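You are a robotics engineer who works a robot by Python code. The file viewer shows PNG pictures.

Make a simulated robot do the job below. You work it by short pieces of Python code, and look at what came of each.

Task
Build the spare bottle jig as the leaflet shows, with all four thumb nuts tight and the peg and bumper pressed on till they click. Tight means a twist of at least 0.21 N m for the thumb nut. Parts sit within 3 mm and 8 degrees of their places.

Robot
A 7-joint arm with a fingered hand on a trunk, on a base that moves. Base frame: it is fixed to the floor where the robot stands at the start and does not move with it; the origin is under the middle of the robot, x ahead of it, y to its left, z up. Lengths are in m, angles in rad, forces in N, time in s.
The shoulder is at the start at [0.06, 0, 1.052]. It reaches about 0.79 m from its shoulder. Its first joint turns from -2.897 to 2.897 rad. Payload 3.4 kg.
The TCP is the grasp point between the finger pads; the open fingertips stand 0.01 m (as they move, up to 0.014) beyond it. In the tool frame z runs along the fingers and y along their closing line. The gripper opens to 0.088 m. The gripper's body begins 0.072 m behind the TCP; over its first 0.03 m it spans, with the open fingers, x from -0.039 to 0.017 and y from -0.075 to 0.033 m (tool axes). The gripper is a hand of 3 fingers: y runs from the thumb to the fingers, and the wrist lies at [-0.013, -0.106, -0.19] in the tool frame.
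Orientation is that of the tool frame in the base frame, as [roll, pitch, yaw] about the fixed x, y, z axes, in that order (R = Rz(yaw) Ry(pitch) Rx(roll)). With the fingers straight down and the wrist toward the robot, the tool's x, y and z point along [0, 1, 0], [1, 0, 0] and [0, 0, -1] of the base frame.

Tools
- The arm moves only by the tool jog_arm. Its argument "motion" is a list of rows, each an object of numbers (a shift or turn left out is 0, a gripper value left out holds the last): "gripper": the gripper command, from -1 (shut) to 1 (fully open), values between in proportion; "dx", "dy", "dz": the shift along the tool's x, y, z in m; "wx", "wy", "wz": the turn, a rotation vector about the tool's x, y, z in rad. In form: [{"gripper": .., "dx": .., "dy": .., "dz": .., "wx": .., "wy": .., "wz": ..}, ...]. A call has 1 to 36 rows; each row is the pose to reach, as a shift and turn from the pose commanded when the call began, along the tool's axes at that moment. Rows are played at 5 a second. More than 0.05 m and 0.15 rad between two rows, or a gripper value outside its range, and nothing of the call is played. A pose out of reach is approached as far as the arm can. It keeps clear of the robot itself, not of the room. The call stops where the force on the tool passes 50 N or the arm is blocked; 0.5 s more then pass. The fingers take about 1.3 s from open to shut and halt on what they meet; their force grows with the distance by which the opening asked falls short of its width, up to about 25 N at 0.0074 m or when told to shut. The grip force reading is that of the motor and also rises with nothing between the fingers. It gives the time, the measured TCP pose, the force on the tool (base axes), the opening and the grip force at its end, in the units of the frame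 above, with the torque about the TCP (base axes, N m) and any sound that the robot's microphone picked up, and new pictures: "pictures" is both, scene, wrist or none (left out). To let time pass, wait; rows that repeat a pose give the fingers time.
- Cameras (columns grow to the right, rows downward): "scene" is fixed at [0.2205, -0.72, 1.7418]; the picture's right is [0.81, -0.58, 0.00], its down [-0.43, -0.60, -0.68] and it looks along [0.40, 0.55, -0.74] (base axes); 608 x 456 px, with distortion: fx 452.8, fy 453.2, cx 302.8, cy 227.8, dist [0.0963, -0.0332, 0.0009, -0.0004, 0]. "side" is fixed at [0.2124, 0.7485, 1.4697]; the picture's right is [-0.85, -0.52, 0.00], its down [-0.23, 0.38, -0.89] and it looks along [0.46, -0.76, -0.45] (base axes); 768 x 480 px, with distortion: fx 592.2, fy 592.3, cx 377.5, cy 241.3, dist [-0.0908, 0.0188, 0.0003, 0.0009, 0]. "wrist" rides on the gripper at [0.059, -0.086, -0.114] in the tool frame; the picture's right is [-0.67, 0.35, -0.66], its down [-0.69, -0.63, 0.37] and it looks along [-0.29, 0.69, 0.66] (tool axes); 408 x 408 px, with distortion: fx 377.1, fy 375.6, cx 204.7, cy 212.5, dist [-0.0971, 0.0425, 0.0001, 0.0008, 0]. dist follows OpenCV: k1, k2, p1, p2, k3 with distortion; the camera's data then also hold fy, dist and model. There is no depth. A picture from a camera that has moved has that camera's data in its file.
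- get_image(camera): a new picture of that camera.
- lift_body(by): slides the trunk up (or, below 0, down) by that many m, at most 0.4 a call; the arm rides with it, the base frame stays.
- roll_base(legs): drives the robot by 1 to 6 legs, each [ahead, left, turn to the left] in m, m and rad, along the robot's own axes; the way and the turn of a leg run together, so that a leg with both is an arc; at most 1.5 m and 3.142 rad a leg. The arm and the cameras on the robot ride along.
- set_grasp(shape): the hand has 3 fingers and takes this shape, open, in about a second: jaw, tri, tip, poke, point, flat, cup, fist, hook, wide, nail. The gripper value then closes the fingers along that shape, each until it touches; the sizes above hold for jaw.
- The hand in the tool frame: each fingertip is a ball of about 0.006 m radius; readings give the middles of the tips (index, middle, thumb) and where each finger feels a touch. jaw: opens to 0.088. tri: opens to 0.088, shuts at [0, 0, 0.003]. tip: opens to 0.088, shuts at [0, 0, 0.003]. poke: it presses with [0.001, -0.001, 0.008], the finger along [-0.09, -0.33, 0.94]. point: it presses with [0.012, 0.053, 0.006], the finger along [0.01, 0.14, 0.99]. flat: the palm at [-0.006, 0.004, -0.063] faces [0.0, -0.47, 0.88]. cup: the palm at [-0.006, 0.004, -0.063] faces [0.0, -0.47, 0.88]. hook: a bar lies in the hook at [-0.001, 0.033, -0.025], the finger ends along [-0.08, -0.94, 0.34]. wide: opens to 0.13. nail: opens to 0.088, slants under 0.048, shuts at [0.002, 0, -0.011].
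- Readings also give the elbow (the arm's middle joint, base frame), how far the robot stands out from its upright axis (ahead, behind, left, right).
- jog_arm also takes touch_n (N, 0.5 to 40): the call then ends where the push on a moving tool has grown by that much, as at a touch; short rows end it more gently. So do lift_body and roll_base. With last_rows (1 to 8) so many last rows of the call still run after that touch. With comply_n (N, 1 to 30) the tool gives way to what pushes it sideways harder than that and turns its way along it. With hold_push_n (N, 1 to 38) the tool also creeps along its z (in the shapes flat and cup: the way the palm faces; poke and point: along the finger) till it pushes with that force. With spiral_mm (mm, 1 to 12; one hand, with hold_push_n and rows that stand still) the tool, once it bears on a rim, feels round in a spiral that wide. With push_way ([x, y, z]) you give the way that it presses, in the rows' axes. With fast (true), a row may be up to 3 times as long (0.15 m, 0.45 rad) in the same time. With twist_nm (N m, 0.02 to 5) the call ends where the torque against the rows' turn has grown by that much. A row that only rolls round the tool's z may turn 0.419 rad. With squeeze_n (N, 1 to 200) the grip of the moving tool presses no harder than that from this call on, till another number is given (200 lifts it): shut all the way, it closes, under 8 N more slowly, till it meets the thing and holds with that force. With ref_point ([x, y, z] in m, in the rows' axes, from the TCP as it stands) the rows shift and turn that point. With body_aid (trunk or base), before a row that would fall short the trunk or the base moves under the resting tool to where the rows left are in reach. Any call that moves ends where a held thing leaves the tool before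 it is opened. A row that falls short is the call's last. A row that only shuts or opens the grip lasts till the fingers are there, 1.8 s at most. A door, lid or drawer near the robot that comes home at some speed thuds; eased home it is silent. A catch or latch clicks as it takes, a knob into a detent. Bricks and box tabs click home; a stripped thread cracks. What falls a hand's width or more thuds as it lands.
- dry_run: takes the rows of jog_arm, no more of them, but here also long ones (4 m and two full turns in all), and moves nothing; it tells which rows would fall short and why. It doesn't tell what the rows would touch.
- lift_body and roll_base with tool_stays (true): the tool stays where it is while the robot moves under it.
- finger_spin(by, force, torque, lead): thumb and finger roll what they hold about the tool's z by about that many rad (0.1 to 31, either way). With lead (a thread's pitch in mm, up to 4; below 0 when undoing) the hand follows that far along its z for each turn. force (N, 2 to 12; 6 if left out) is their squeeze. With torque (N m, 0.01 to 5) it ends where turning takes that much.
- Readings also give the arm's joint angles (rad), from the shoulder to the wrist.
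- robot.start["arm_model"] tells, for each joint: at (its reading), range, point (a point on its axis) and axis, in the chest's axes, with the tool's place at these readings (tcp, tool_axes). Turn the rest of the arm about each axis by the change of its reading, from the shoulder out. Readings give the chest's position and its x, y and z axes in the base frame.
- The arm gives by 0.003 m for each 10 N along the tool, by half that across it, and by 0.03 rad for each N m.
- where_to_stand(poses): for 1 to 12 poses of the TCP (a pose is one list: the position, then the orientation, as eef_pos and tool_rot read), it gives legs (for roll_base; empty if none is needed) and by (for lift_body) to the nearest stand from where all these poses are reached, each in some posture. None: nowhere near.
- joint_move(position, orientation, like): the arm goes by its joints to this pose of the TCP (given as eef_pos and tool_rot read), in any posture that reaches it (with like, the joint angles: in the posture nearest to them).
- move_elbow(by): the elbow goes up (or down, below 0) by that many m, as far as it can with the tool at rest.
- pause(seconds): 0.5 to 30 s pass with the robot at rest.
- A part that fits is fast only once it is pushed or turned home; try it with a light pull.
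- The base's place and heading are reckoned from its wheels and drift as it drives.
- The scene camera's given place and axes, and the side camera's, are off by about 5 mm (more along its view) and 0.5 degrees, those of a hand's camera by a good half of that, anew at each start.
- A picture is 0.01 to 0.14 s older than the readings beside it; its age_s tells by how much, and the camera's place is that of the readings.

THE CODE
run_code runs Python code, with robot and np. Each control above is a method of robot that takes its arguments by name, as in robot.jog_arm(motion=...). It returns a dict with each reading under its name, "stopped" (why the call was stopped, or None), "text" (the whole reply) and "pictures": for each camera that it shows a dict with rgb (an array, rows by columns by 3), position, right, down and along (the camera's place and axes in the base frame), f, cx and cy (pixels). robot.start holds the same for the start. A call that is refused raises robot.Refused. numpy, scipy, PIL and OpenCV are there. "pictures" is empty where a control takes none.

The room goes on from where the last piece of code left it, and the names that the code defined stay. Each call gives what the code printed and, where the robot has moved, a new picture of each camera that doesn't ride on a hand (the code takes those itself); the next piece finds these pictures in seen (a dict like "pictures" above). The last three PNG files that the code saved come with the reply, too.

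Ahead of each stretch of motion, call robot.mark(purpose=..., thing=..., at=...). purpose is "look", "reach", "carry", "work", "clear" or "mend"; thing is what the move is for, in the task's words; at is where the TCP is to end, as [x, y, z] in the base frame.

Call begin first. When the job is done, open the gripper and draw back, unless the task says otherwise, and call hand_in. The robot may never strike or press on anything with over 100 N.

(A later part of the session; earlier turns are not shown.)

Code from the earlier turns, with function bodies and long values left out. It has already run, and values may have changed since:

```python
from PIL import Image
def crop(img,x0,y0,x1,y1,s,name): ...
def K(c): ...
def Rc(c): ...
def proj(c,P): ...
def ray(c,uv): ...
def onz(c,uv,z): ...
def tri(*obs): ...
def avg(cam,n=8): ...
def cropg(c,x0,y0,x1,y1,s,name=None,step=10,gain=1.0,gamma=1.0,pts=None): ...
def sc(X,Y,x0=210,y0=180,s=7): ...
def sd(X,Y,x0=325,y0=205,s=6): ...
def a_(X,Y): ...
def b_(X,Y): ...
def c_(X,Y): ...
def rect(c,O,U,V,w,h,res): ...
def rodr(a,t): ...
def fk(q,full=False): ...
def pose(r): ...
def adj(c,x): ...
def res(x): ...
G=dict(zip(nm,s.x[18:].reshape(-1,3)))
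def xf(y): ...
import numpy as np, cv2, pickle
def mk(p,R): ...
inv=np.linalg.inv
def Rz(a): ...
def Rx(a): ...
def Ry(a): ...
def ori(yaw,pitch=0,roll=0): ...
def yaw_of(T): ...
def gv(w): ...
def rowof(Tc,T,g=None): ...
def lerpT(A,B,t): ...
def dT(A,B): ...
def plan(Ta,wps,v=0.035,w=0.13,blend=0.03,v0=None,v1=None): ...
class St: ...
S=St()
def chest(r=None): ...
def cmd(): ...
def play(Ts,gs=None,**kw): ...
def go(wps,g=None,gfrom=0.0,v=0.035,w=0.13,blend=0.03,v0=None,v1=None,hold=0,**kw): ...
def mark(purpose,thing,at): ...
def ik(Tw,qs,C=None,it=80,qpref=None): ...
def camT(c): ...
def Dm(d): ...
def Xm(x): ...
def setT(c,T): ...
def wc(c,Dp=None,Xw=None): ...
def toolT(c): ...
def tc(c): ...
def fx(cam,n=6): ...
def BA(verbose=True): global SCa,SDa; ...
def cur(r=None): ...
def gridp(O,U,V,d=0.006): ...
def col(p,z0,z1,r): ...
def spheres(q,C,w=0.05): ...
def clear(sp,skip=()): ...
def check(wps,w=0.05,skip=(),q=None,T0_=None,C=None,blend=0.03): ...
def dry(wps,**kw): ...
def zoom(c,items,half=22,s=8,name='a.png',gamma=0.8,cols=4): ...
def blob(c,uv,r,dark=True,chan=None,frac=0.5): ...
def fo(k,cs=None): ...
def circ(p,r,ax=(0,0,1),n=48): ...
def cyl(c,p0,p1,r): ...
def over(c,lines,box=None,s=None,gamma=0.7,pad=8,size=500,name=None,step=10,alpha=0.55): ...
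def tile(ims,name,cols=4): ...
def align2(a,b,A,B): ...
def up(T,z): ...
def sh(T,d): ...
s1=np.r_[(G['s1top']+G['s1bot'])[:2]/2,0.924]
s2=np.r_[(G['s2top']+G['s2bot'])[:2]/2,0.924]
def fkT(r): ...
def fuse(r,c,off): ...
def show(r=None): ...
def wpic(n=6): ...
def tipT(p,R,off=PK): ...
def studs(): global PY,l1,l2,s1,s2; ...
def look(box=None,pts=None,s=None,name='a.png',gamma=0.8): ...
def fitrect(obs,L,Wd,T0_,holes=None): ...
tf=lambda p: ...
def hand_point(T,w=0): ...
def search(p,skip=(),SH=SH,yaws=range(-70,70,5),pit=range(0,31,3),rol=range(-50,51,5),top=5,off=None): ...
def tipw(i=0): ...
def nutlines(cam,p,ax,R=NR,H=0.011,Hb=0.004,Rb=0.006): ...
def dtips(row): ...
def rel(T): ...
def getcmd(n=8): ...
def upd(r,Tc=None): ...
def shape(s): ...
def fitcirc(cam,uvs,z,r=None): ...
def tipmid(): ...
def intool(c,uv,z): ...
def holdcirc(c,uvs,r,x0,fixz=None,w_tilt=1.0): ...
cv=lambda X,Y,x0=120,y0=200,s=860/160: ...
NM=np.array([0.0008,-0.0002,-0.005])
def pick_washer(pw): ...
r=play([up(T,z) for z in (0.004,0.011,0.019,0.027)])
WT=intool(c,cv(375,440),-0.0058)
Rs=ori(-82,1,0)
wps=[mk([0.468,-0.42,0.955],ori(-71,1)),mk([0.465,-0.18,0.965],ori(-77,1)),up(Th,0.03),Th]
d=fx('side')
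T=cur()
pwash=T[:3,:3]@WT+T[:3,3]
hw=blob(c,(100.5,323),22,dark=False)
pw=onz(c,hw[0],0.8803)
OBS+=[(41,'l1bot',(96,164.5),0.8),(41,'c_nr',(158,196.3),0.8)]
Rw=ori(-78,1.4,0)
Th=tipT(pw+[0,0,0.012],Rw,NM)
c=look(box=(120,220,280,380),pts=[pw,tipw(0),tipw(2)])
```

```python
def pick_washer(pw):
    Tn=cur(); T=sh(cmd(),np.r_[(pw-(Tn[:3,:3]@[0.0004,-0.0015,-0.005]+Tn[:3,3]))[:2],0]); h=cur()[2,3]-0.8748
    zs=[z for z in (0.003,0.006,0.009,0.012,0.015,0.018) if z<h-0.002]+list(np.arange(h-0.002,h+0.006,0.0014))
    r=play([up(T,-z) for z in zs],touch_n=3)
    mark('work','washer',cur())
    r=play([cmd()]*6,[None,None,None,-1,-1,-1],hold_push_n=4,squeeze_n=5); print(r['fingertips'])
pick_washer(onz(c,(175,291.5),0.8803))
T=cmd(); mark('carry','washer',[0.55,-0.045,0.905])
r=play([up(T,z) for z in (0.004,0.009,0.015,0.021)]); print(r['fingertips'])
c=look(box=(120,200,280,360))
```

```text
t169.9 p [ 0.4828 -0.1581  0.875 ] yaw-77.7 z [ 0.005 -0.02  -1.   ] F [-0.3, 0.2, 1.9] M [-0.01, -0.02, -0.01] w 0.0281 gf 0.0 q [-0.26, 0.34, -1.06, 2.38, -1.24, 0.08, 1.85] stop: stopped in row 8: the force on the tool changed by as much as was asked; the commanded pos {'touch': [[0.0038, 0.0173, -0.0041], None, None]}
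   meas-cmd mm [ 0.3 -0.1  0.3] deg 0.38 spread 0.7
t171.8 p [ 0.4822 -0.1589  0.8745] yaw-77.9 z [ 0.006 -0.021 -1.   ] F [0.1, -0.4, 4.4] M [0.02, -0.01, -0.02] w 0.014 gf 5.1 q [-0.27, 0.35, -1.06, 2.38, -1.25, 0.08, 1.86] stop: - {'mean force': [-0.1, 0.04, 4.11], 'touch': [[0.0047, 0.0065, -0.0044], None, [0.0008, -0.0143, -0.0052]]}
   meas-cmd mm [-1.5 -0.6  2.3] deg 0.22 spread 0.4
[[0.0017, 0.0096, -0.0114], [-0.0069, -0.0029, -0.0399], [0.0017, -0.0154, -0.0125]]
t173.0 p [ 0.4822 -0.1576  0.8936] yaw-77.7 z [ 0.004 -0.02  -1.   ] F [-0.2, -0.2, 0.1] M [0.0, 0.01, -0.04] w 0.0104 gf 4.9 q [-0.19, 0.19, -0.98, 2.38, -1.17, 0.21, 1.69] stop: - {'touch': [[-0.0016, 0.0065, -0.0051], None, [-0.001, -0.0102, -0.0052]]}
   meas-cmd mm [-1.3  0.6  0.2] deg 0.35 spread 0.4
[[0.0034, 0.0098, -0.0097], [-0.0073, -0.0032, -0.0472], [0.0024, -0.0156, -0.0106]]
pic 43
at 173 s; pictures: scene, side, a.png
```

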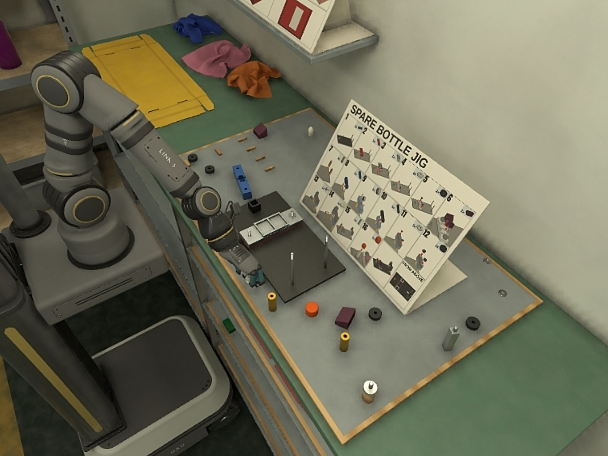

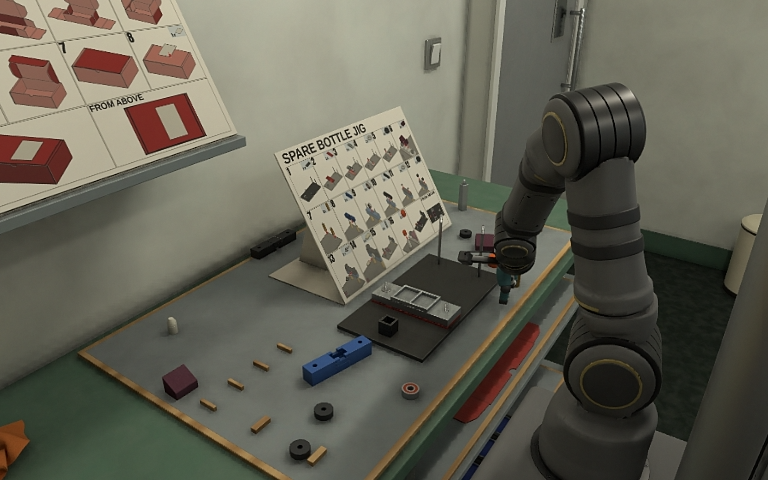

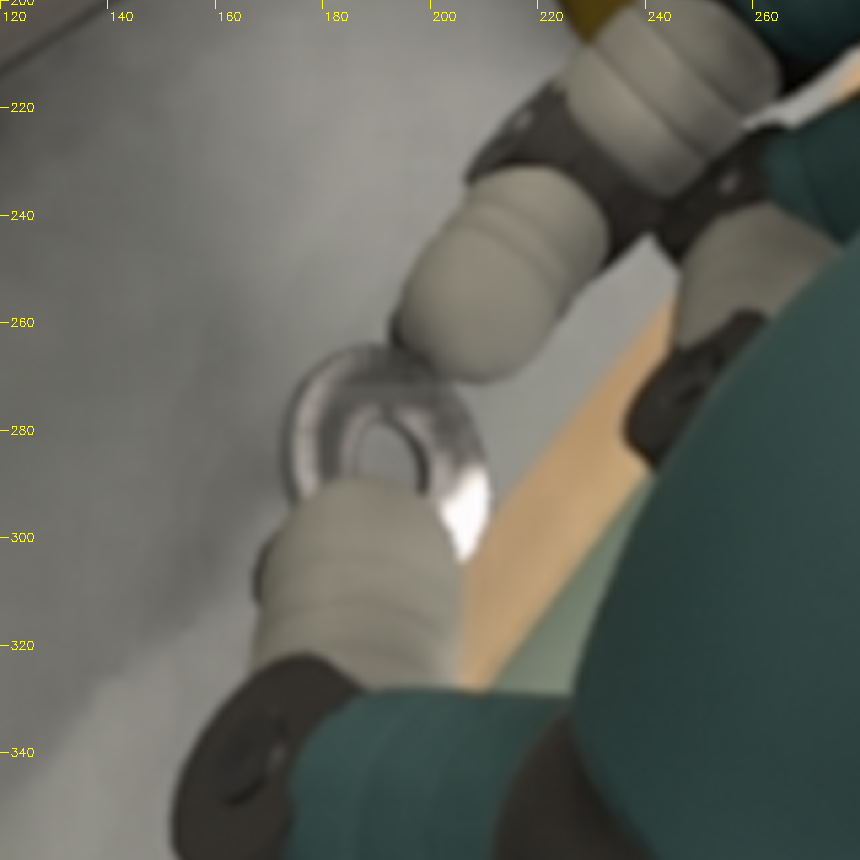

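```python
WT=intool(c,cv(393,461),-0.0058); print(WT)
Rs=ori(-82,1,0); Th=tipT(s1+[0,0,0.005],Rs,WT)
wps=[mk([0.515,-0.125,0.925],ori(-79,1)),up(Th,0.012),Th]; check(wps,0.012,blend=0.02)
go(wps,v=0.02,blend=0.02,v0=0.006,v1=0.004,hold=1)
c=wc(wpic()); d=fx('side'); T=cur(); pwash=T[:3,:3]@WT+T[:3,3]; print(pwash,s1)
tile([over(cc,[circ(pwash,0.009),circ(pwash,0.0035)]+cyl(cc,s1,s1-[0,0,0.017],0.003),size=sz,pad=6,alpha=0.4) for cc,sz in ((c,700),(d,400))],'b.png')
```

```text
[ 0.0011 -0.0022 -0.0058]
rows 7 ikerr 0.0000 q [-0.45  0.04 -0.73  2.35 -0.98  0.69  1.87] [(0.019, 's1', 'thumb', 6), (0.037, 'sp1', 'finger', 0), (0.038, 'table', 'finger', 0), (0.054, 'l1', 'finger', 1)]
t175.9 p [ 0.5484 -0.047   0.9243] yaw-82.1 z [ 0.002 -0.015 -1.   ] F [-0.1, 1.0, 0.1] M [0.0, -0.04, -0.02] w 0.0104 gf 5.1 q [-0.44, 0.03, -0.71, 2.35, -0.98, 0.7, 1.86] stop: - {'touch': [[-0.0014, 0.0057, -0.0049], None, [-0.0012, -0.0107, -0.0046]]}
   meas-cmd mm [-0.3  0.4  1. ] deg 0.18 spread 0.4
pic 44
[ 0.5492 -0.0446  0.9301] [ 0.5497 -0.045   0.924 ]
at 176 s; pictures: scene, side, b.png
```

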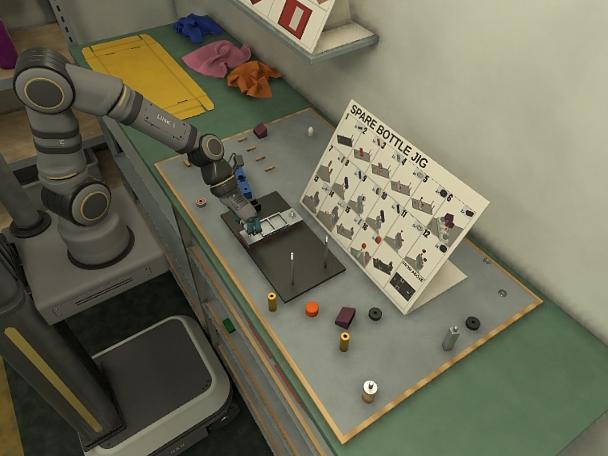

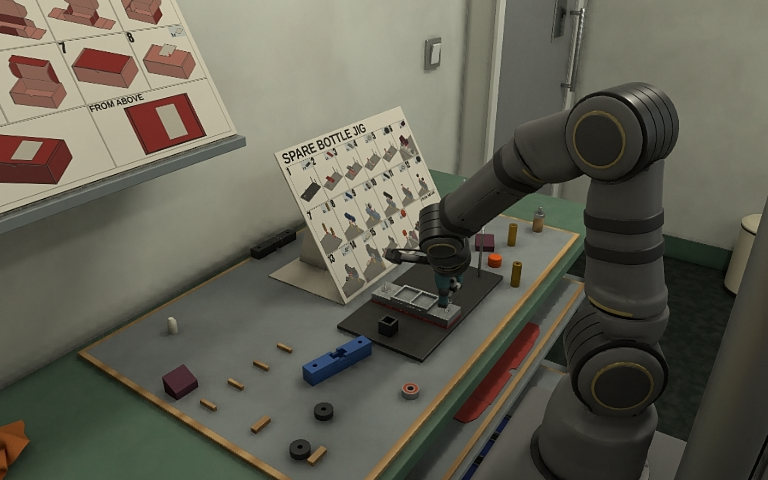

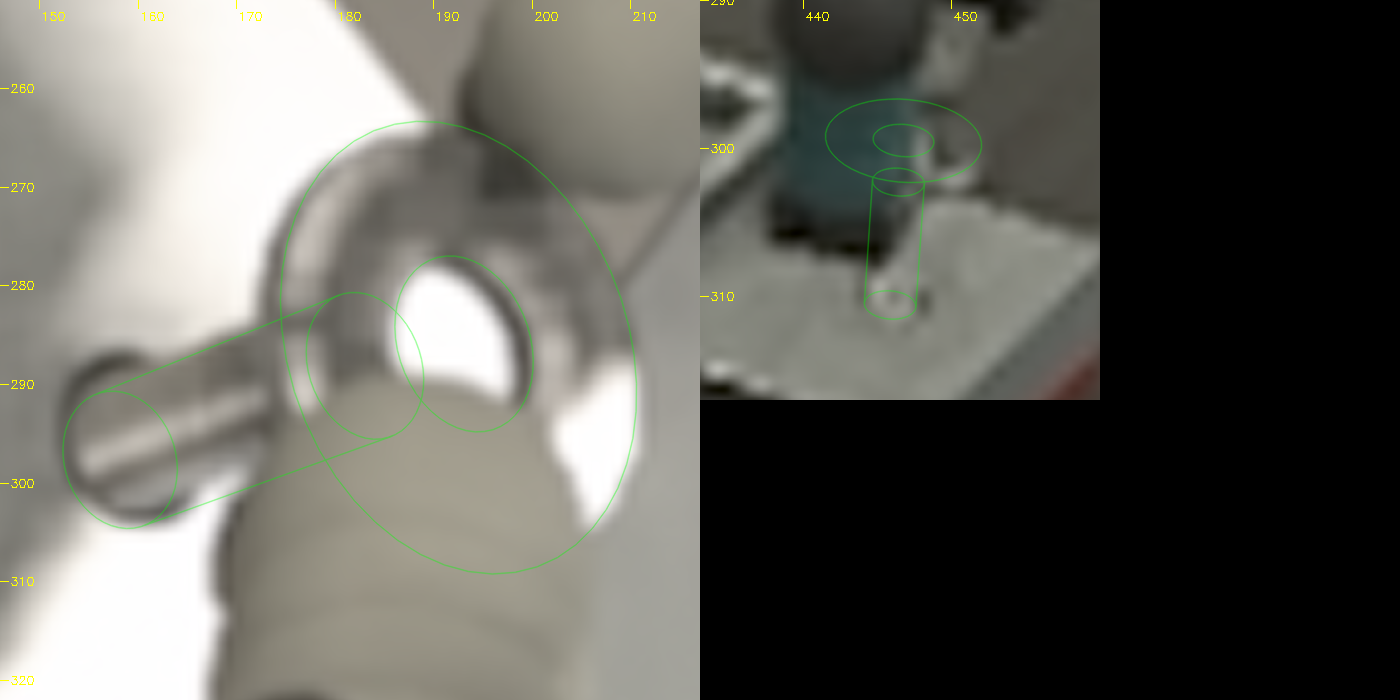

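```python
T=sh(cmd(),[0.0009,-0.0007,0])
r=play([up(T,-z) for z in (0.001,0.0025,0.004,0.0055,0.007,0.009,0.012,0.015,0.0175,0.019,0.0205)],touch_n=2)
T=cur(); zz=(T[:3,:3]@WT+T[:3,3]); print(zz)
c=look(box=(120,200,280,360),pts=[s1])
```

```text
t178.4 p [ 0.5505 -0.0474  0.9045] yaw-82.1 z [ 0.004 -0.015 -1.   ] F [-0.2, 1.3, 0.8] M [0.02, -0.03, 0.01] w 0.0103 gf 4.7 q [-0.43, 0.12, -0.71, 2.36, -0.99, 0.62, 1.92] stop: - {'touch': [[0.0002, 0.0073, -0.0061], None, [-0.0026, -0.0098, -0.0051]]}
   meas-cmd mm [0.8 0.8 1.7] deg 0.17 spread 0.6
[ 0.5512 -0.0449  0.9102]
pic 45
at 178 s; pictures: scene, side, a.png
```

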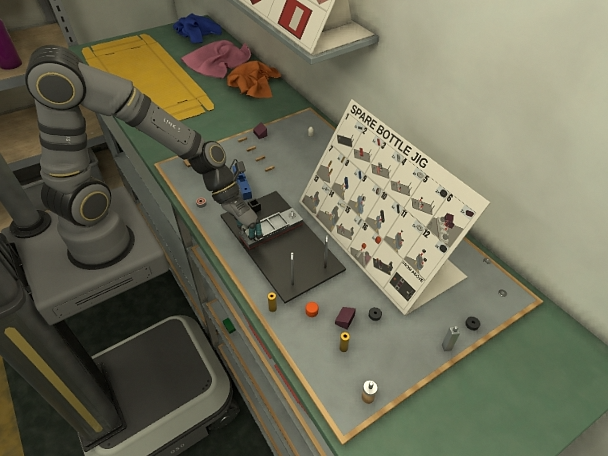

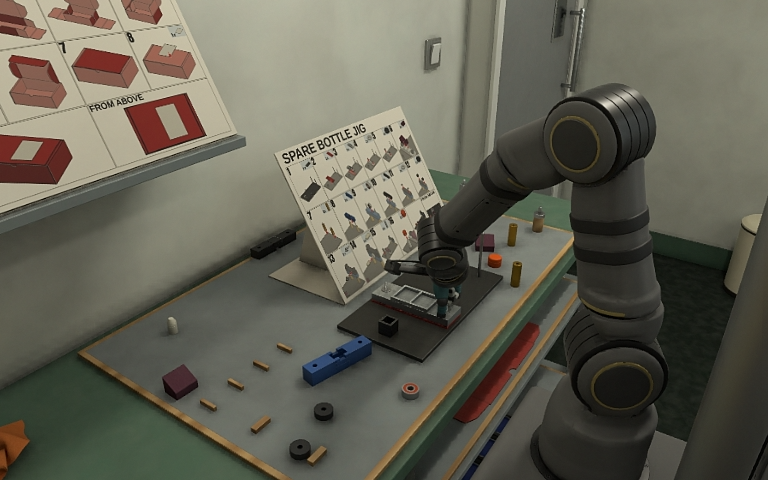

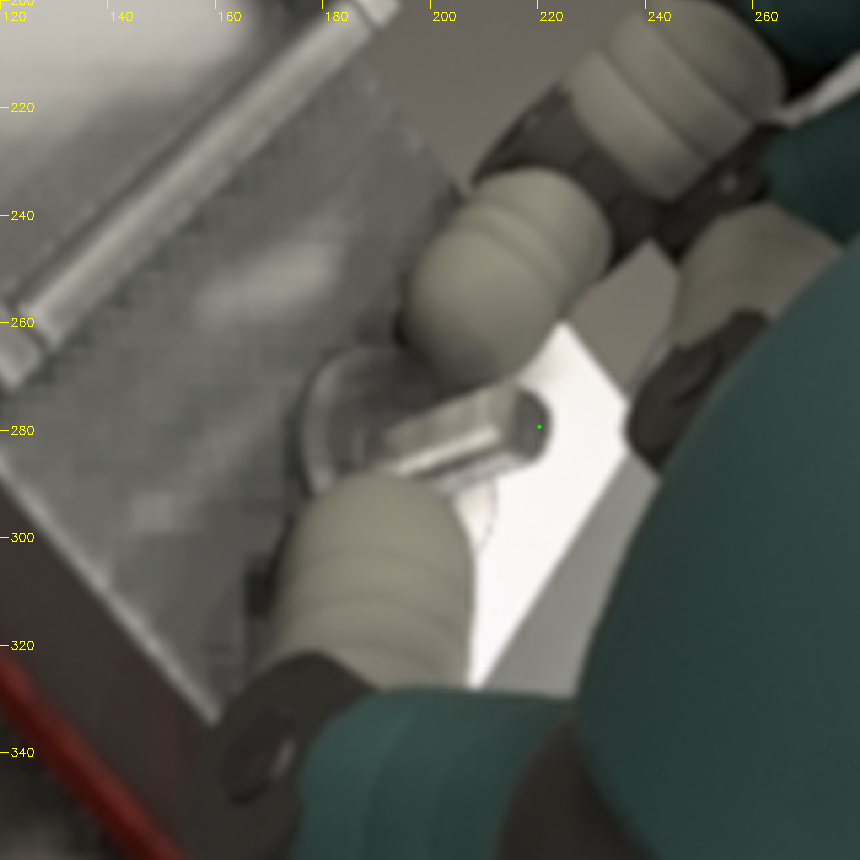

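```python
T=cmd(); mark('clear','washer',up(T,0.05))
play([up(T,0.0015),up(T,0.003)],[gv(0.028)]*2)
pn=G['nutA'].copy(); pn[2]=0.8935; Rn=ori(-35,0,0); TPn=np.array([0,-0.0015,0.003])
Tg=tipT(pn-[0,0,0.0053],Rn,TPn)
wps=[up(T,0.045),mk([0.57,0.15,0.955],ori(-50)),up(Tg,0.05)]; check(wps+[Tg],0.04,blend=0.05)
mark('reach','thumb nut',Tg)
go(wps,blend=0.05); shape('tip')
go([up(Tg,0.016)],g=gv(0.042),v=0.008,v1=0.005,hold=1)
c=wc(wpic()); d=fx('side'); e=fx('scene')
DN=np.array([0,0,-1.])
tile([over(c,nutlines(c,pn,DN),size=600,pad=30,alpha=0.4),cropg(e,240,205,302,245,9,step=20)],'a.png')
```

```text
t179.3 p [ 0.5495 -0.048   0.9068] yaw-82.1 z [ 0.003 -0.014 -1.   ] F [0.6, 0.4, -0.3] M [-0.02, -0.01, 0.0] w 0.0245 gf 0.0 q [-0.42, 0.1, -0.71, 2.36, -0.99, 0.63, 1.91] stop: - {}
   meas-cmd mm [-0.2  0.2  0.9] deg 0.18 spread 0.9
rows 14 ikerr 0.0000 q [-0.87  0.16 -0.28  2.32 -1.01  0.65  1.99] [(0.021, 's1', 'thumb', 0), (0.022, 'blue', 'finger', 13), (0.029, 'table', 'finger', 13), (0.043, 'nutNL', 'thumb', 13)]
t182.4 p [0.597  0.2536 0.9416] yaw-35.2 z [-0.002 -0.003 -1.   ] F [0.0, 0.4, 0.9] M [0.0, 0.0, -0.01] w 0.0284 gf 0.1 q [-0.8, 0.02, -0.2, 2.28, -0.89, 0.79, 1.8] stop: - {}
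   meas-cmd mm [0.2 1.8 0.4] deg 0.29 spread 0.6
t183.3 p [0.5977 0.2536 0.9416] yaw-35.3 z [-0.001 -0.003 -1.   ] F [0.5, 0.2, 0.0] M [0.0, -0.05, 0.03] w 0.0773 gf 0.1 q [-0.8, 0.02, -0.2, 2.27, -0.89, 0.79, 1.8] stop: - {}
   meas-cmd mm [0.8 1.7 0.4] deg 0.32 spread 1.1
t185.8 p [0.5977 0.2517 0.9081] yaw-35.3 z [-0.001 -0.004 -1.   ] F [0.1, 0.0, 0.1] M [0.01, -0.01, 0.0] w 0.042 gf 0.0 q [-0.8, 0.11, -0.2, 2.31, -0.97, 0.71, 1.93] stop: - {}
   meas-cmd mm [ 0.9 -0.2  0.8] deg 0.37 spread 0.5
pic 46
at 186 s; pictures: scene, side, a.png
```

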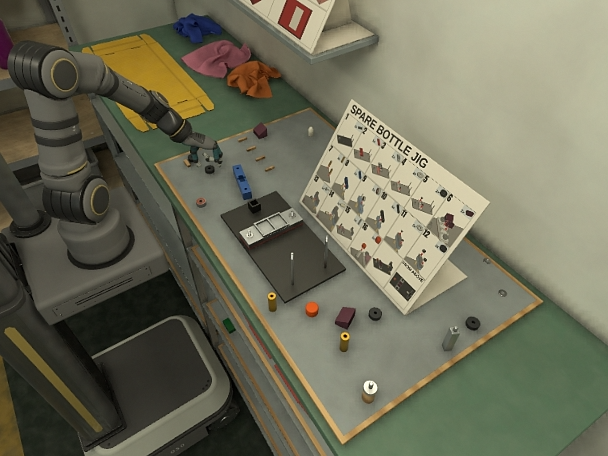

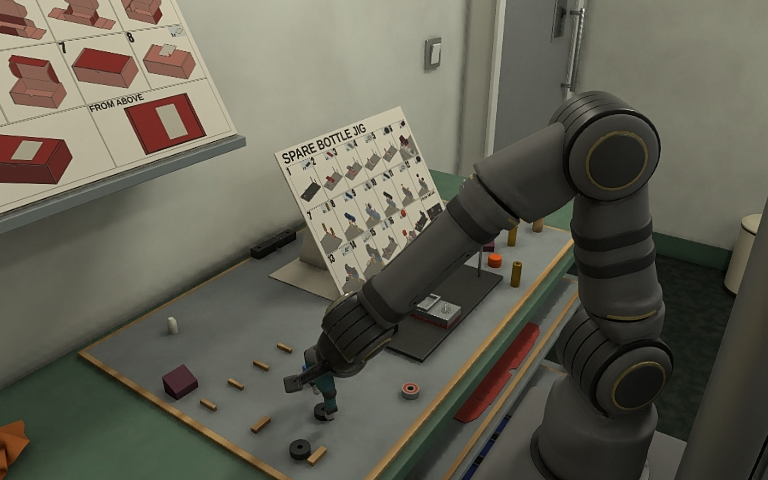

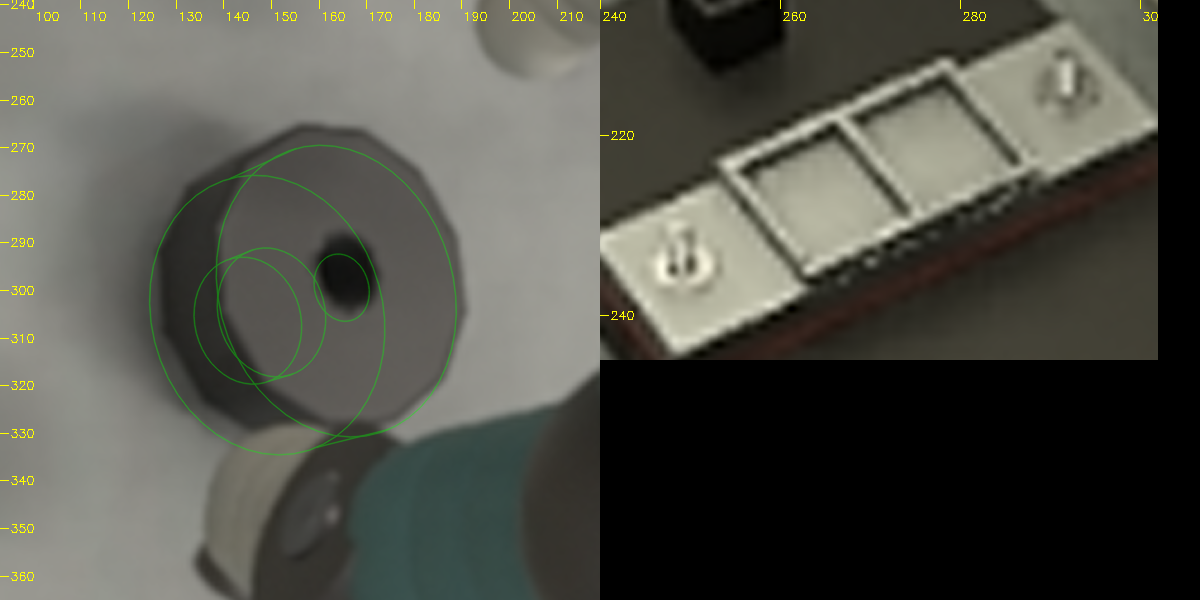

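```python
def pick_nut(pn,sq=8):
    Tn=cur(); Tg=sh(cmd(),pn-[0,0,0.0050]-(Tn[:3,:3]@TPn+Tn[:3,3]))
    go([Tg],v=0.007,v0=0.005,v1=0.003)
    r=play([cmd()]*2,[gv(0.030),-1],squeeze_n=sq); print(r['fingertips'])
    T=cur(); zt_=(inv(T)@np.r_[pn,1])[2]; return zt_
hw=blob(c,(166,295.5),14); pn=onz(c,hw[0],0.8935); print(hw,pn)
ztop=pick_nut(pn); print(ztop)
mark('carry','thumb nut',s2+[0,0,0.013])
Rs=ori(-80,0,0); NT=np.array([0.0003,-0.0023,ztop]); Th=tipT(s2+[0,0,0.015+0.005],Rs,NT)
wps=[up(cmd(),0.045),mk([0.655,0.05,0.96],ori(-68)),up(Th,0.016),Th]; check(wps,0.02,blend=0.04)
go(wps,blend=0.04,v0=0.008,v1=0.004,hold=1)
c=wc(wpic()); d=fx('side'); e=fx('scene'); T=cur()
hw=blob(c,proj(c,T[:3,:3]@NT+T[:3,3])[0],15); NT=intool(c,hw[0],ztop); pn=T[:3,:3]@NT+T[:3,3]; print(hw,NT,pn,s2)
tile([over(cc,nutlines(cc,pn,T[:3,2])+cyl(cc,s2,s2-[0,0,0.016],0.003),size=sz,pad=6,alpha=0.4) for cc,sz in ((c,700),(d,350),(e,350))],'b.png')
```

```text
(array([165.7489, 296.085 ]), array([12.5362, 15.916 ])) [0.597  0.2521 0.8935]
t187.1 p [0.5981 0.2521 0.8911] yaw-35.2 z [-0.001 -0.002 -1.   ] F [0.2, 0.3, -0.1] M [-0.03, 0.02, 0.01] w 0.042 gf 0.0 q [-0.89, 0.16, -0.3, 2.31, -1.0, 0.66, 1.99] stop: - {}
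   meas-cmd mm [0.9 0.7 0.4] deg 0.30 spread 0.3
t188.8 p [0.5979 0.2518 0.8913] yaw-35.3 z [-0.    -0.002 -1.   ] F [-0.5, 0.3, -0.2] M [0.0, -0.01, -0.02] w 0.0246 gf 7.8 q [-0.89, 0.16, -0.3, 2.31, -1.0, 0.66, 1.99] stop: - {'mean force': [-0.05, 0.13, -0.03], 'touch': [[0.0001, 0.0126, 0.0033], None, [0.0014, -0.0139, 0.0018]]}
   meas-cmd mm [0.6 0.2 0.6] deg 0.35 spread 0.4
[[-0.0009, 0.0169, 0.0026], [-0.007, -0.0026, -0.0461], [-0.0005, -0.0178, 0.0018]]
-0.0021605378517317586
rows 13 ikerr 0.0000 q [-0.31  0.44 -0.61  1.81 -0.5   0.74  1.47] [(0.017, 'prop', 'finger', 11), (0.033, 'blue', 'finger', 0), (0.037, 's2', 'thumb', 12), (0.042, 'table', 'finger', 0)]
t192.9 p [ 0.6745 -0.0533  0.9429] yaw-79.9 z [ 0.     0.003 -1.   ] F [-0.4, -0.5, 0.4] M [-0.03, -0.01, 0.03] w 0.0238 gf 8.0 q [-0.28, 0.43, -0.58, 1.8, -0.52, 0.74, 1.48] stop: - {'touch': [[-0.0011, 0.0126, 0.0028], None, [0.0017, -0.0133, 0.002]]}
   meas-cmd mm [ 0.9 -0.2  1. ] deg 0.18 spread 0.9
pic 47
(array([191.0535, 285.1391]), array([12.0244, 17.3064])) [ 0.0001  0.     -0.0022] [ 0.6746 -0.0533  0.945 ] [ 0.6735 -0.0508  0.924 ]
at 193 s; pictures: scene, side
```

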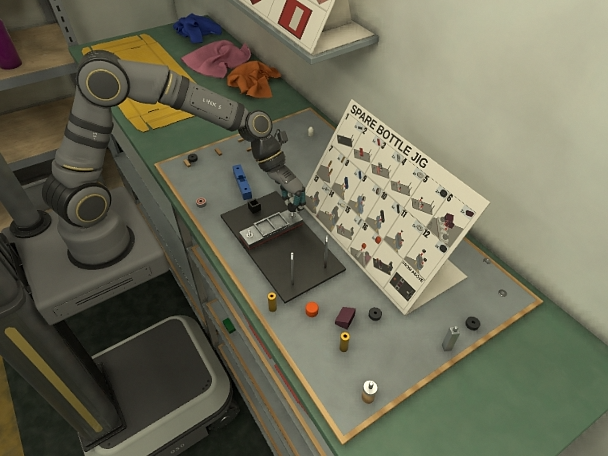

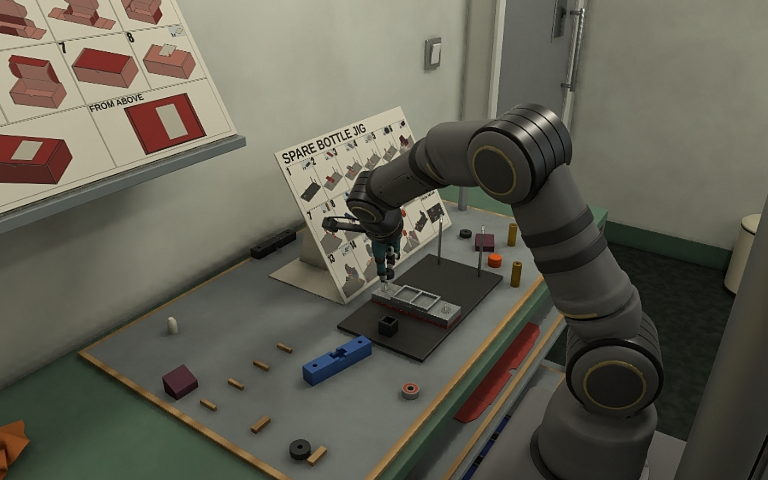

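```python
tile([over(cc,nutlines(cc,pn,T[:3,2])+cyl(cc,s2,s2-[0,0,0.016],0.003),size=sz,pad=6,alpha=0.4) for cc,sz in ((c,700),(d,350),(e,350))],'n1.png')
```

```text
at 193 s; pictures: none, as the robot has not moved
```

View /workdir/runs/start0/n1.png

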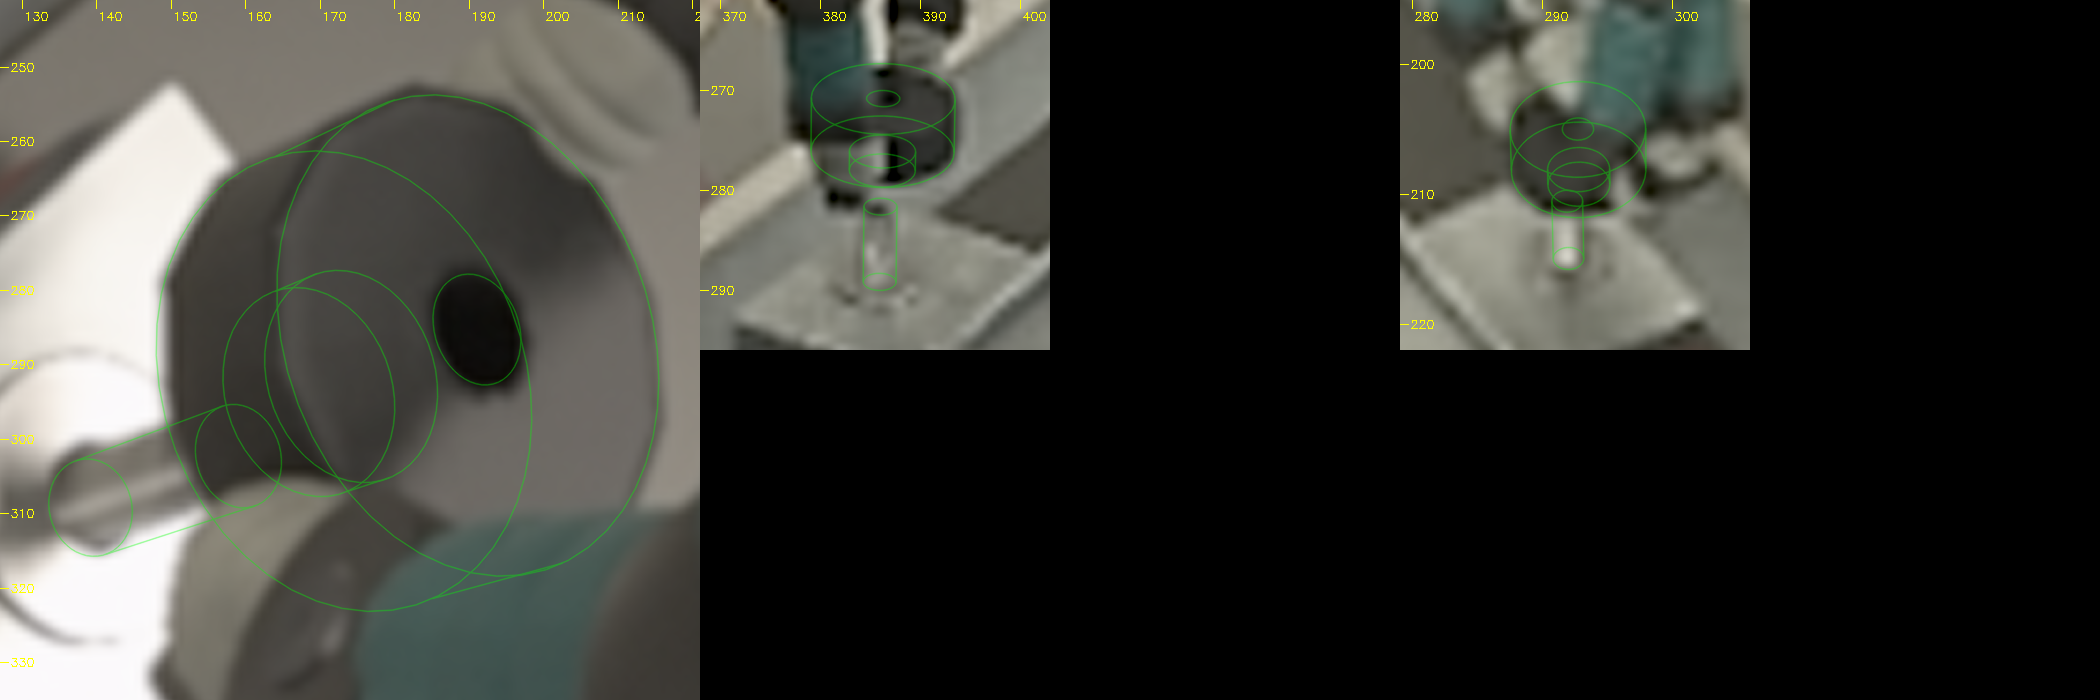

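```python
import os; print(os.getcwd(), [(f,os.path.getsize(f)) for f in os.listdir('.') if f.endswith('.png')][:20], len(os.listdir('.'))); print(Image.open('n1.png').size)
```

```text
/workdir/runs/start0 [('a.png', 333071), ('c.png', 372429), ('n1.png', 473668), ('b.png', 473668)] 11
(2100, 700)
at 193 s; pictures: none, as the robot has not moved
```

```python
def tile(ims,name,cols=4):
    rows=[]
    for i in range(0,len(ims),cols):
        H=max(m.shape[0] for m in ims[i:i+cols]); rows.append(np.hstack([np.pad(m,((0,H-m.shape[0]),(0,0),(0,0))) for m in ims[i:i+cols]]))
    W=max(r_.shape[1] for r_ in rows); im=np.vstack([np.pad(r_,((0,0),(0,W-r_.shape[1]),(0,0))) for r_ in rows])
    if max(im.shape[:2])>1600: k=1600/max(im.shape[:2]); im=cv2.resize(im,None,fx=k,fy=k,interpolation=cv2.INTER_AREA)
    Image.fromarray(im).save(name)
T=sh(cmd(),np.r_[(s2-pn)[:2]+[0.0003,-0.0002],0])
r=play([up(T,-z) for z in (0.001,0.002,0.0035,0.005,0.006,0.007,0.008,0.009,0.010,0.011,0.012,0.013)],touch_n=2)
def nutview(st,ztop=None,name='a.png'):
    global c,d,e,pn
    c=wc(wpic()); d=fx('side'); e=fx('scene'); T=cur(); p0=T[:3,:3]@NT+T[:3,3]
    try:
        hw=blob(c,proj(c,p0)[0],15); print('hole',hw)
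    except Exception as ex: print(ex)
    print('nut top by hand',p0,'stud',st)
    tile([over(cc,nutlines(cc,p0,T[:3,2])+cyl(cc,st,st-[0,0,0.016],0.003),size=sz,pad=8,alpha=0.35) for cc,sz in ((c,650),(d,380),(e,380))],name)
nutview(s2)
```

```text
t195.6 p [ 0.6733 -0.0508  0.9301] yaw-79.9 z [ 0.     0.002 -1.   ] F [-0.3, -0.6, 0.7] M [0.0, -0.03, -0.02] w 0.0237 gf 8.0 q [-0.29, 0.45, -0.58, 1.83, -0.53, 0.71, 1.51] stop: - {'touch': [[0.0001, 0.0139, 0.0025], None, [0.0006, -0.0126, 0.0019]]}
   meas-cmd mm [ 0.5 -0.   1.2] deg 0.15 spread 0.8
pic 48
hole (array([191.2879, 285.0871]), array([11.8406, 16.9339]))
nut top by hand [ 0.6734 -0.0508  0.9322] stud [ 0.6735 -0.0508  0.924 ]
at 196 s; pictures: scene, side, a.png
```

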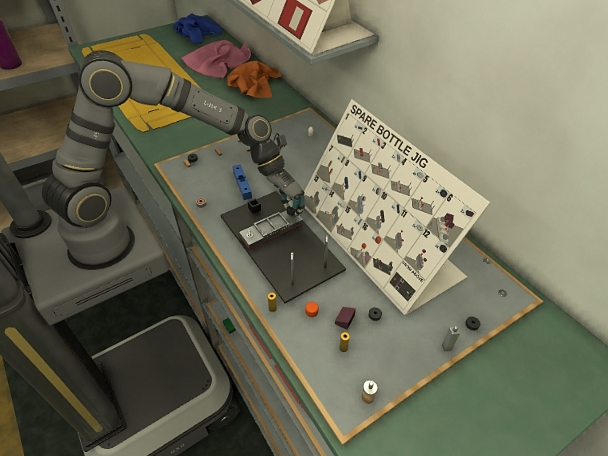

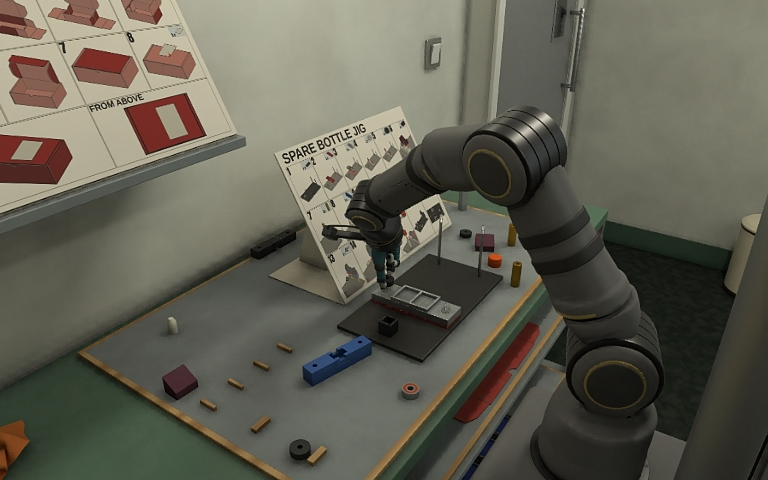

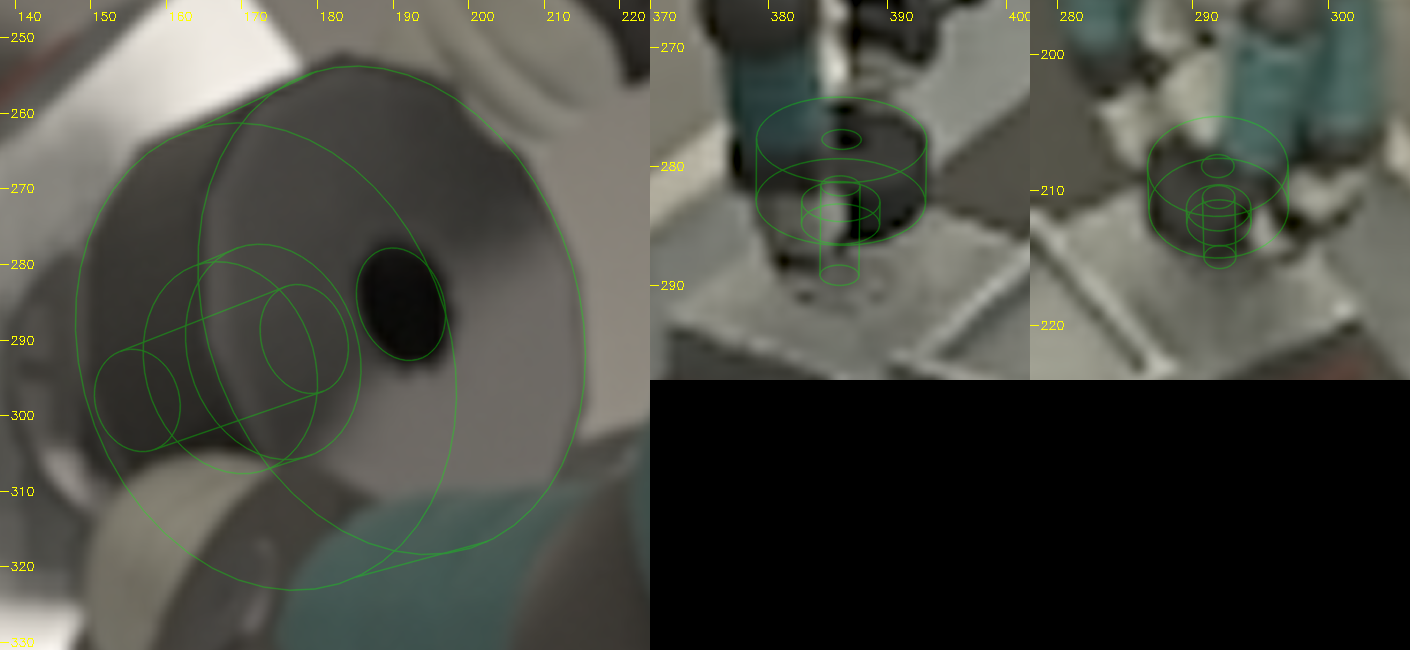

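```python
T=cmd(); r=play([up(T,-z) for z in np.arange(0.001,0.0125,0.001)],touch_n=2.5)
nutview(s2)
```

```text
t197.3 p [ 0.6731 -0.0522  0.9252] yaw-79.9 z [-0.001  0.002 -1.   ] F [2.3, 0.5, -1.3] M [-0.05, 0.0, 0.01] w 0.0234 gf 8.1 q [-0.29, 0.46, -0.58, 1.83, -0.53, 0.7, 1.52] stop: stopped in row 6: the force on the tool changed by as much as was asked; the commanded pos {'touch': [[0.0001, 0.0136, 0.0031], None, [0.0012, -0.0124, 0.0021]]}
   meas-cmd mm [ 0.6 -1.7  0.7] deg 0.24 spread 0.8
pic 49
hole (array([190.0293, 284.335 ]), array([10.9187, 17.5662]))
nut top by hand [ 0.6732 -0.0522  0.9274] stud [ 0.6735 -0.0508  0.924 ]
at 197 s; pictures: scene, side, a.png
```

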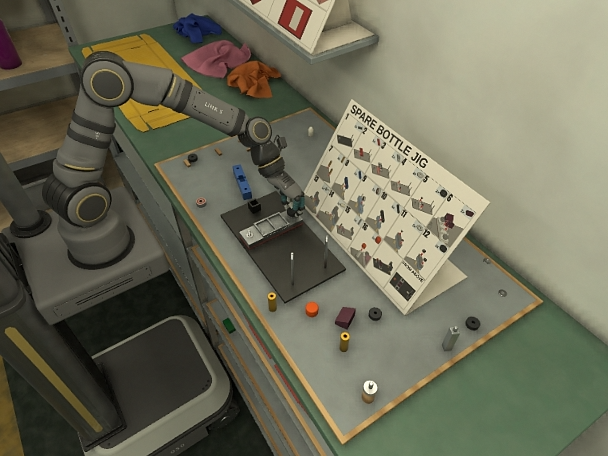

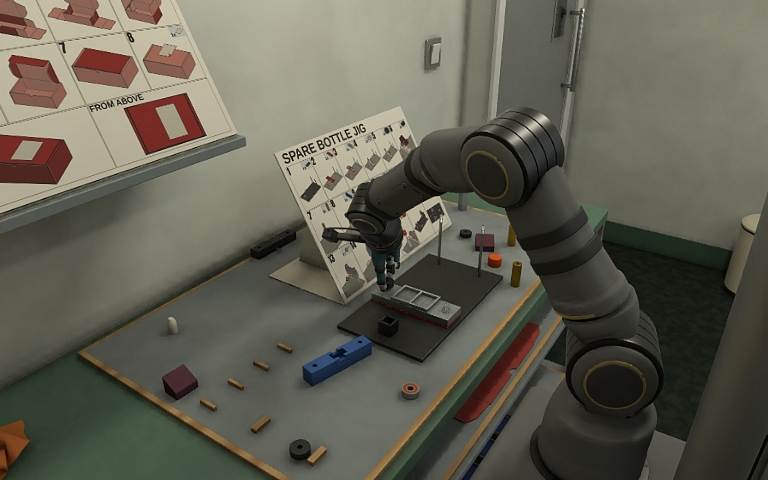

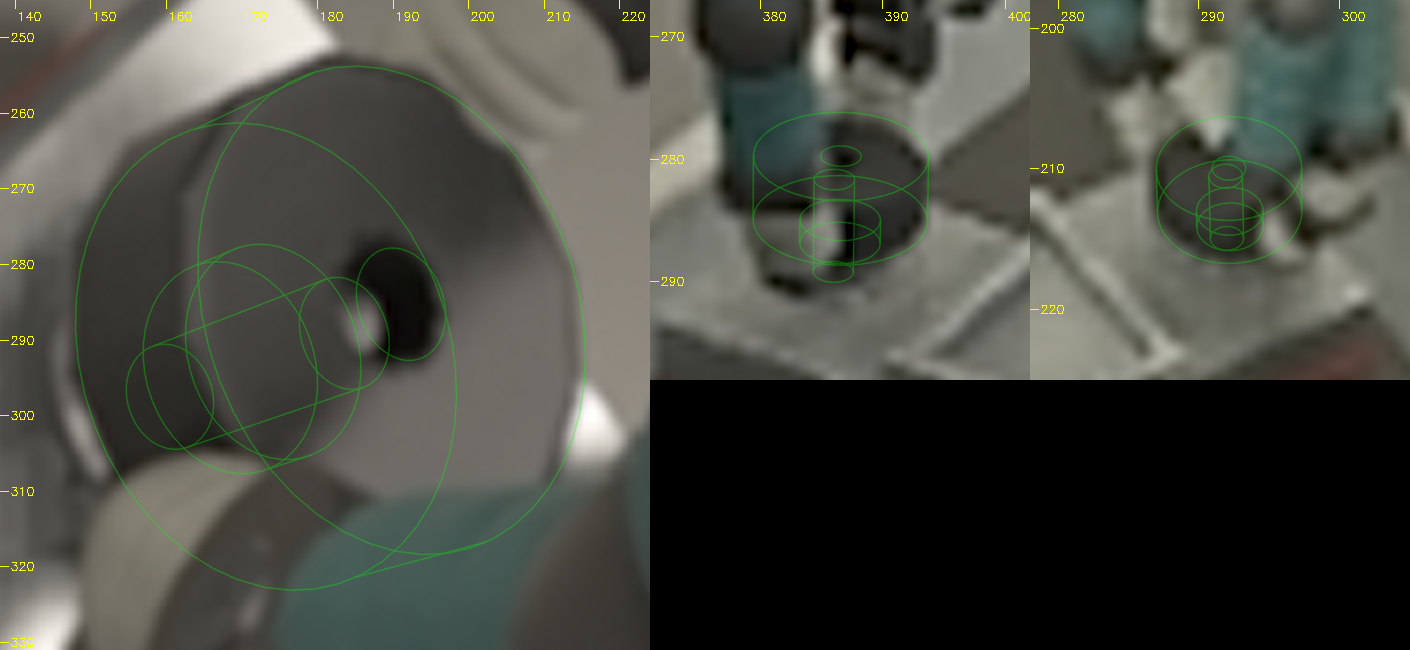

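```python
mark('work','thumb nut',up(cur(),-0.004))
r=robot.finger_spin(by=6.3,force=6,torque=0.25,lead=1.0); upd(r); print(r['text'])
nutview(s2)
```

```text
t217.8 p [ 0.6728 -0.0518  0.9253] yaw-79.9 z [-0.001  0.002 -1.   ] F [0.8, -0.2, -0.5] M [-0.03, 0.01, -0.03] w 0.0287 gf 0.1 q [-0.29, 0.46, -0.58, 1.83, -0.53, 0.7, 1.52] stop: - {'fingers rolled': 6.318, 'strokes': 10}
   meas-cmd mm [ 0.1 -1.2  1.2] deg 0.19 spread 0.4
time_s: 217.8
eef_pos: [0.6732, -0.0516, 0.9245]
tool_rot: [-3.14, 0.0, 0.173]
wrist_force: [0.8, -0.2, -0.5]
wrist_torque: [-0.03, 0.01, -0.03]
grip_width: 0.0287
gripper_force: 0.1
shape: tip
fingertips: [[0.0065, 0.0203, 0.0026], [-0.0074, -0.0017, -0.0429], [-0.0052, -0.0208, 0.0029]]
joint angles: [-0.288, 0.461, -0.578, 1.831, -0.531, 0.702, 1.517]
elbow: [0.3987, 0.1606, 1.2732]
trunk travel left (down, up): [-0.524, 0.066]
robot x, y, heading: [0.1973, 0.149, -0.049]
stands out: [0.54, 0.266, 0.279, 0.273]
chest position: [0.1957, 0.1507, 1.0506]
chest axes: [[0.9988, -0.0485, 0.0002], [0.0485, 0.9988, -0.0005], [-0.0001, 0.0005, 1.0]]
fingers rolled: 6.318
strokes: 10
pic 50
hole (array([187.2912, 284.2846]), array([11.1605, 16.4914]))
nut top by hand [ 0.6729 -0.0518  0.9275] stud [ 0.6735 -0.0508  0.924 ]
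at 218 s; pictures: scene, side, a.png
```

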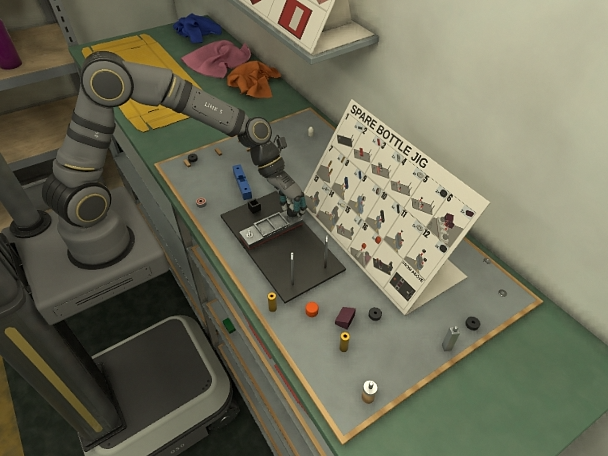

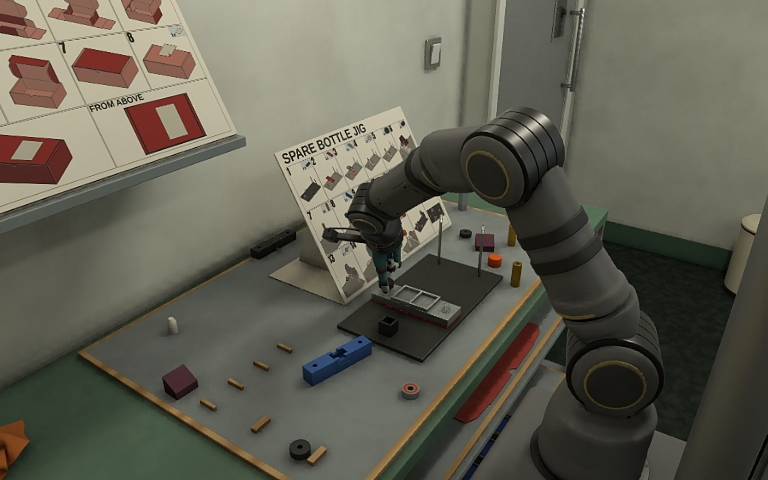

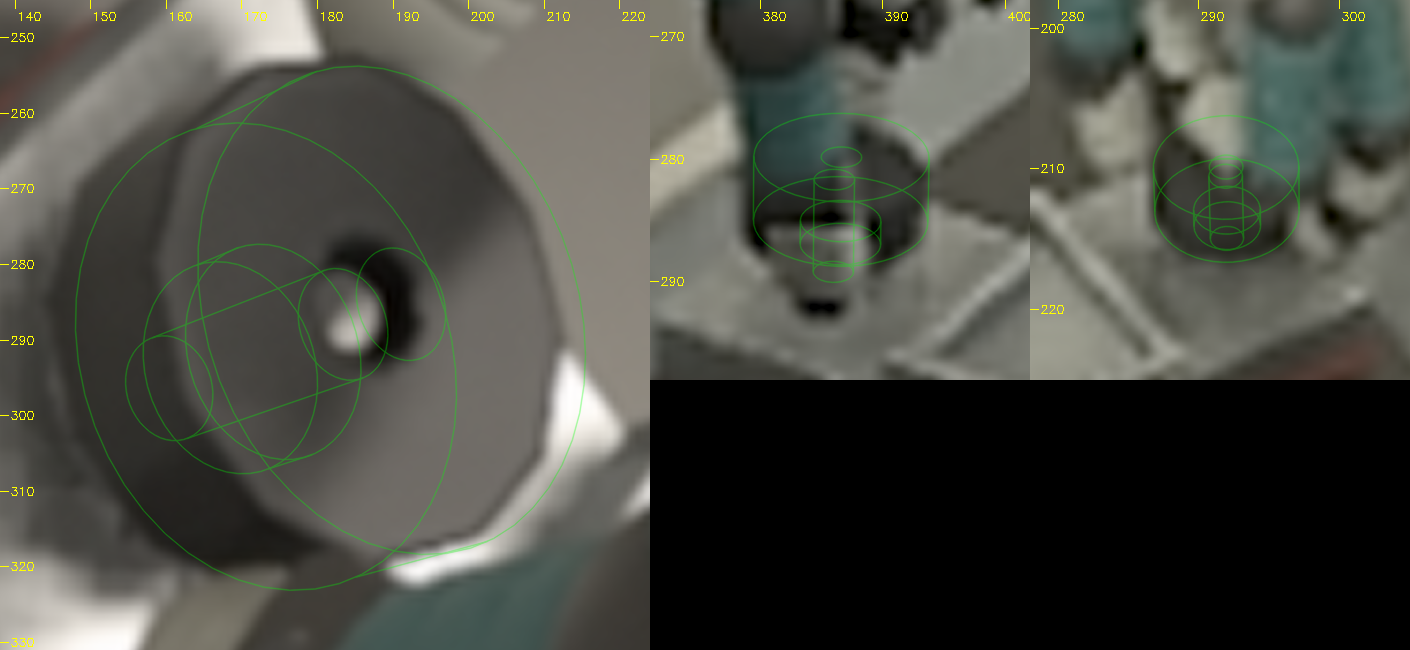

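```python
r=robot.finger_spin(by=25,force=7,torque=0.25,lead=1.0); upd(r); print(r['text'][-500:])
nutview(s2)
```

```text
t281.6 p [ 0.6738 -0.0521  0.9214] yaw-124.1 z [-0.     0.002 -1.   ] F [0.3, 0.2, -1.2] M [-0.02, 0.0, -0.01] w 0.0331 gf 0.1 q [-0.24, 0.78, -0.62, 1.39, -0.21, 1.28, 1.93] stop: the twist at the wrist rose to the torque asked for {'mean force': [0.23, -0.53, 0.46], 'fingers rolled': 15.446, 'strokes': 23}
   meas-cmd mm [ 0.6  1.  -0.2] deg 0.17 spread 0.8
87, -0.0046, -0.0397], [-0.0005, -0.0246, 0.002]]
joint angles: [-0.241, 0.775, -0.62, 1.391, -0.206, 1.278, 1.927]
elbow: [0.4595, 0.1667, 1.2177]
trunk travel left (down, up): [-0.524, 0.066]
robot x, y, heading: [0.1973, 0.149, -0.049]
stands out: [0.611, 0.266, 0.279, 0.273]
chest position: [0.1959, 0.1506, 1.0506]
chest axes: [[0.9988, -0.0485, 0.0], [0.0485, 0.9988, -0.0005], [0.0, 0.0005, 1.0]]
fingers rolled: 15.446
strokes: 23
stopped: the twist at the wrist rose to the torque asked for
pic 51
hole (array([189.6813, 288.3381]), array([13.9827, 17.9295]))
nut top by hand [ 0.6739 -0.0522  0.9236] stud [ 0.6735 -0.0508  0.924 ]
at 282 s; pictures: scene, side, a.png
```

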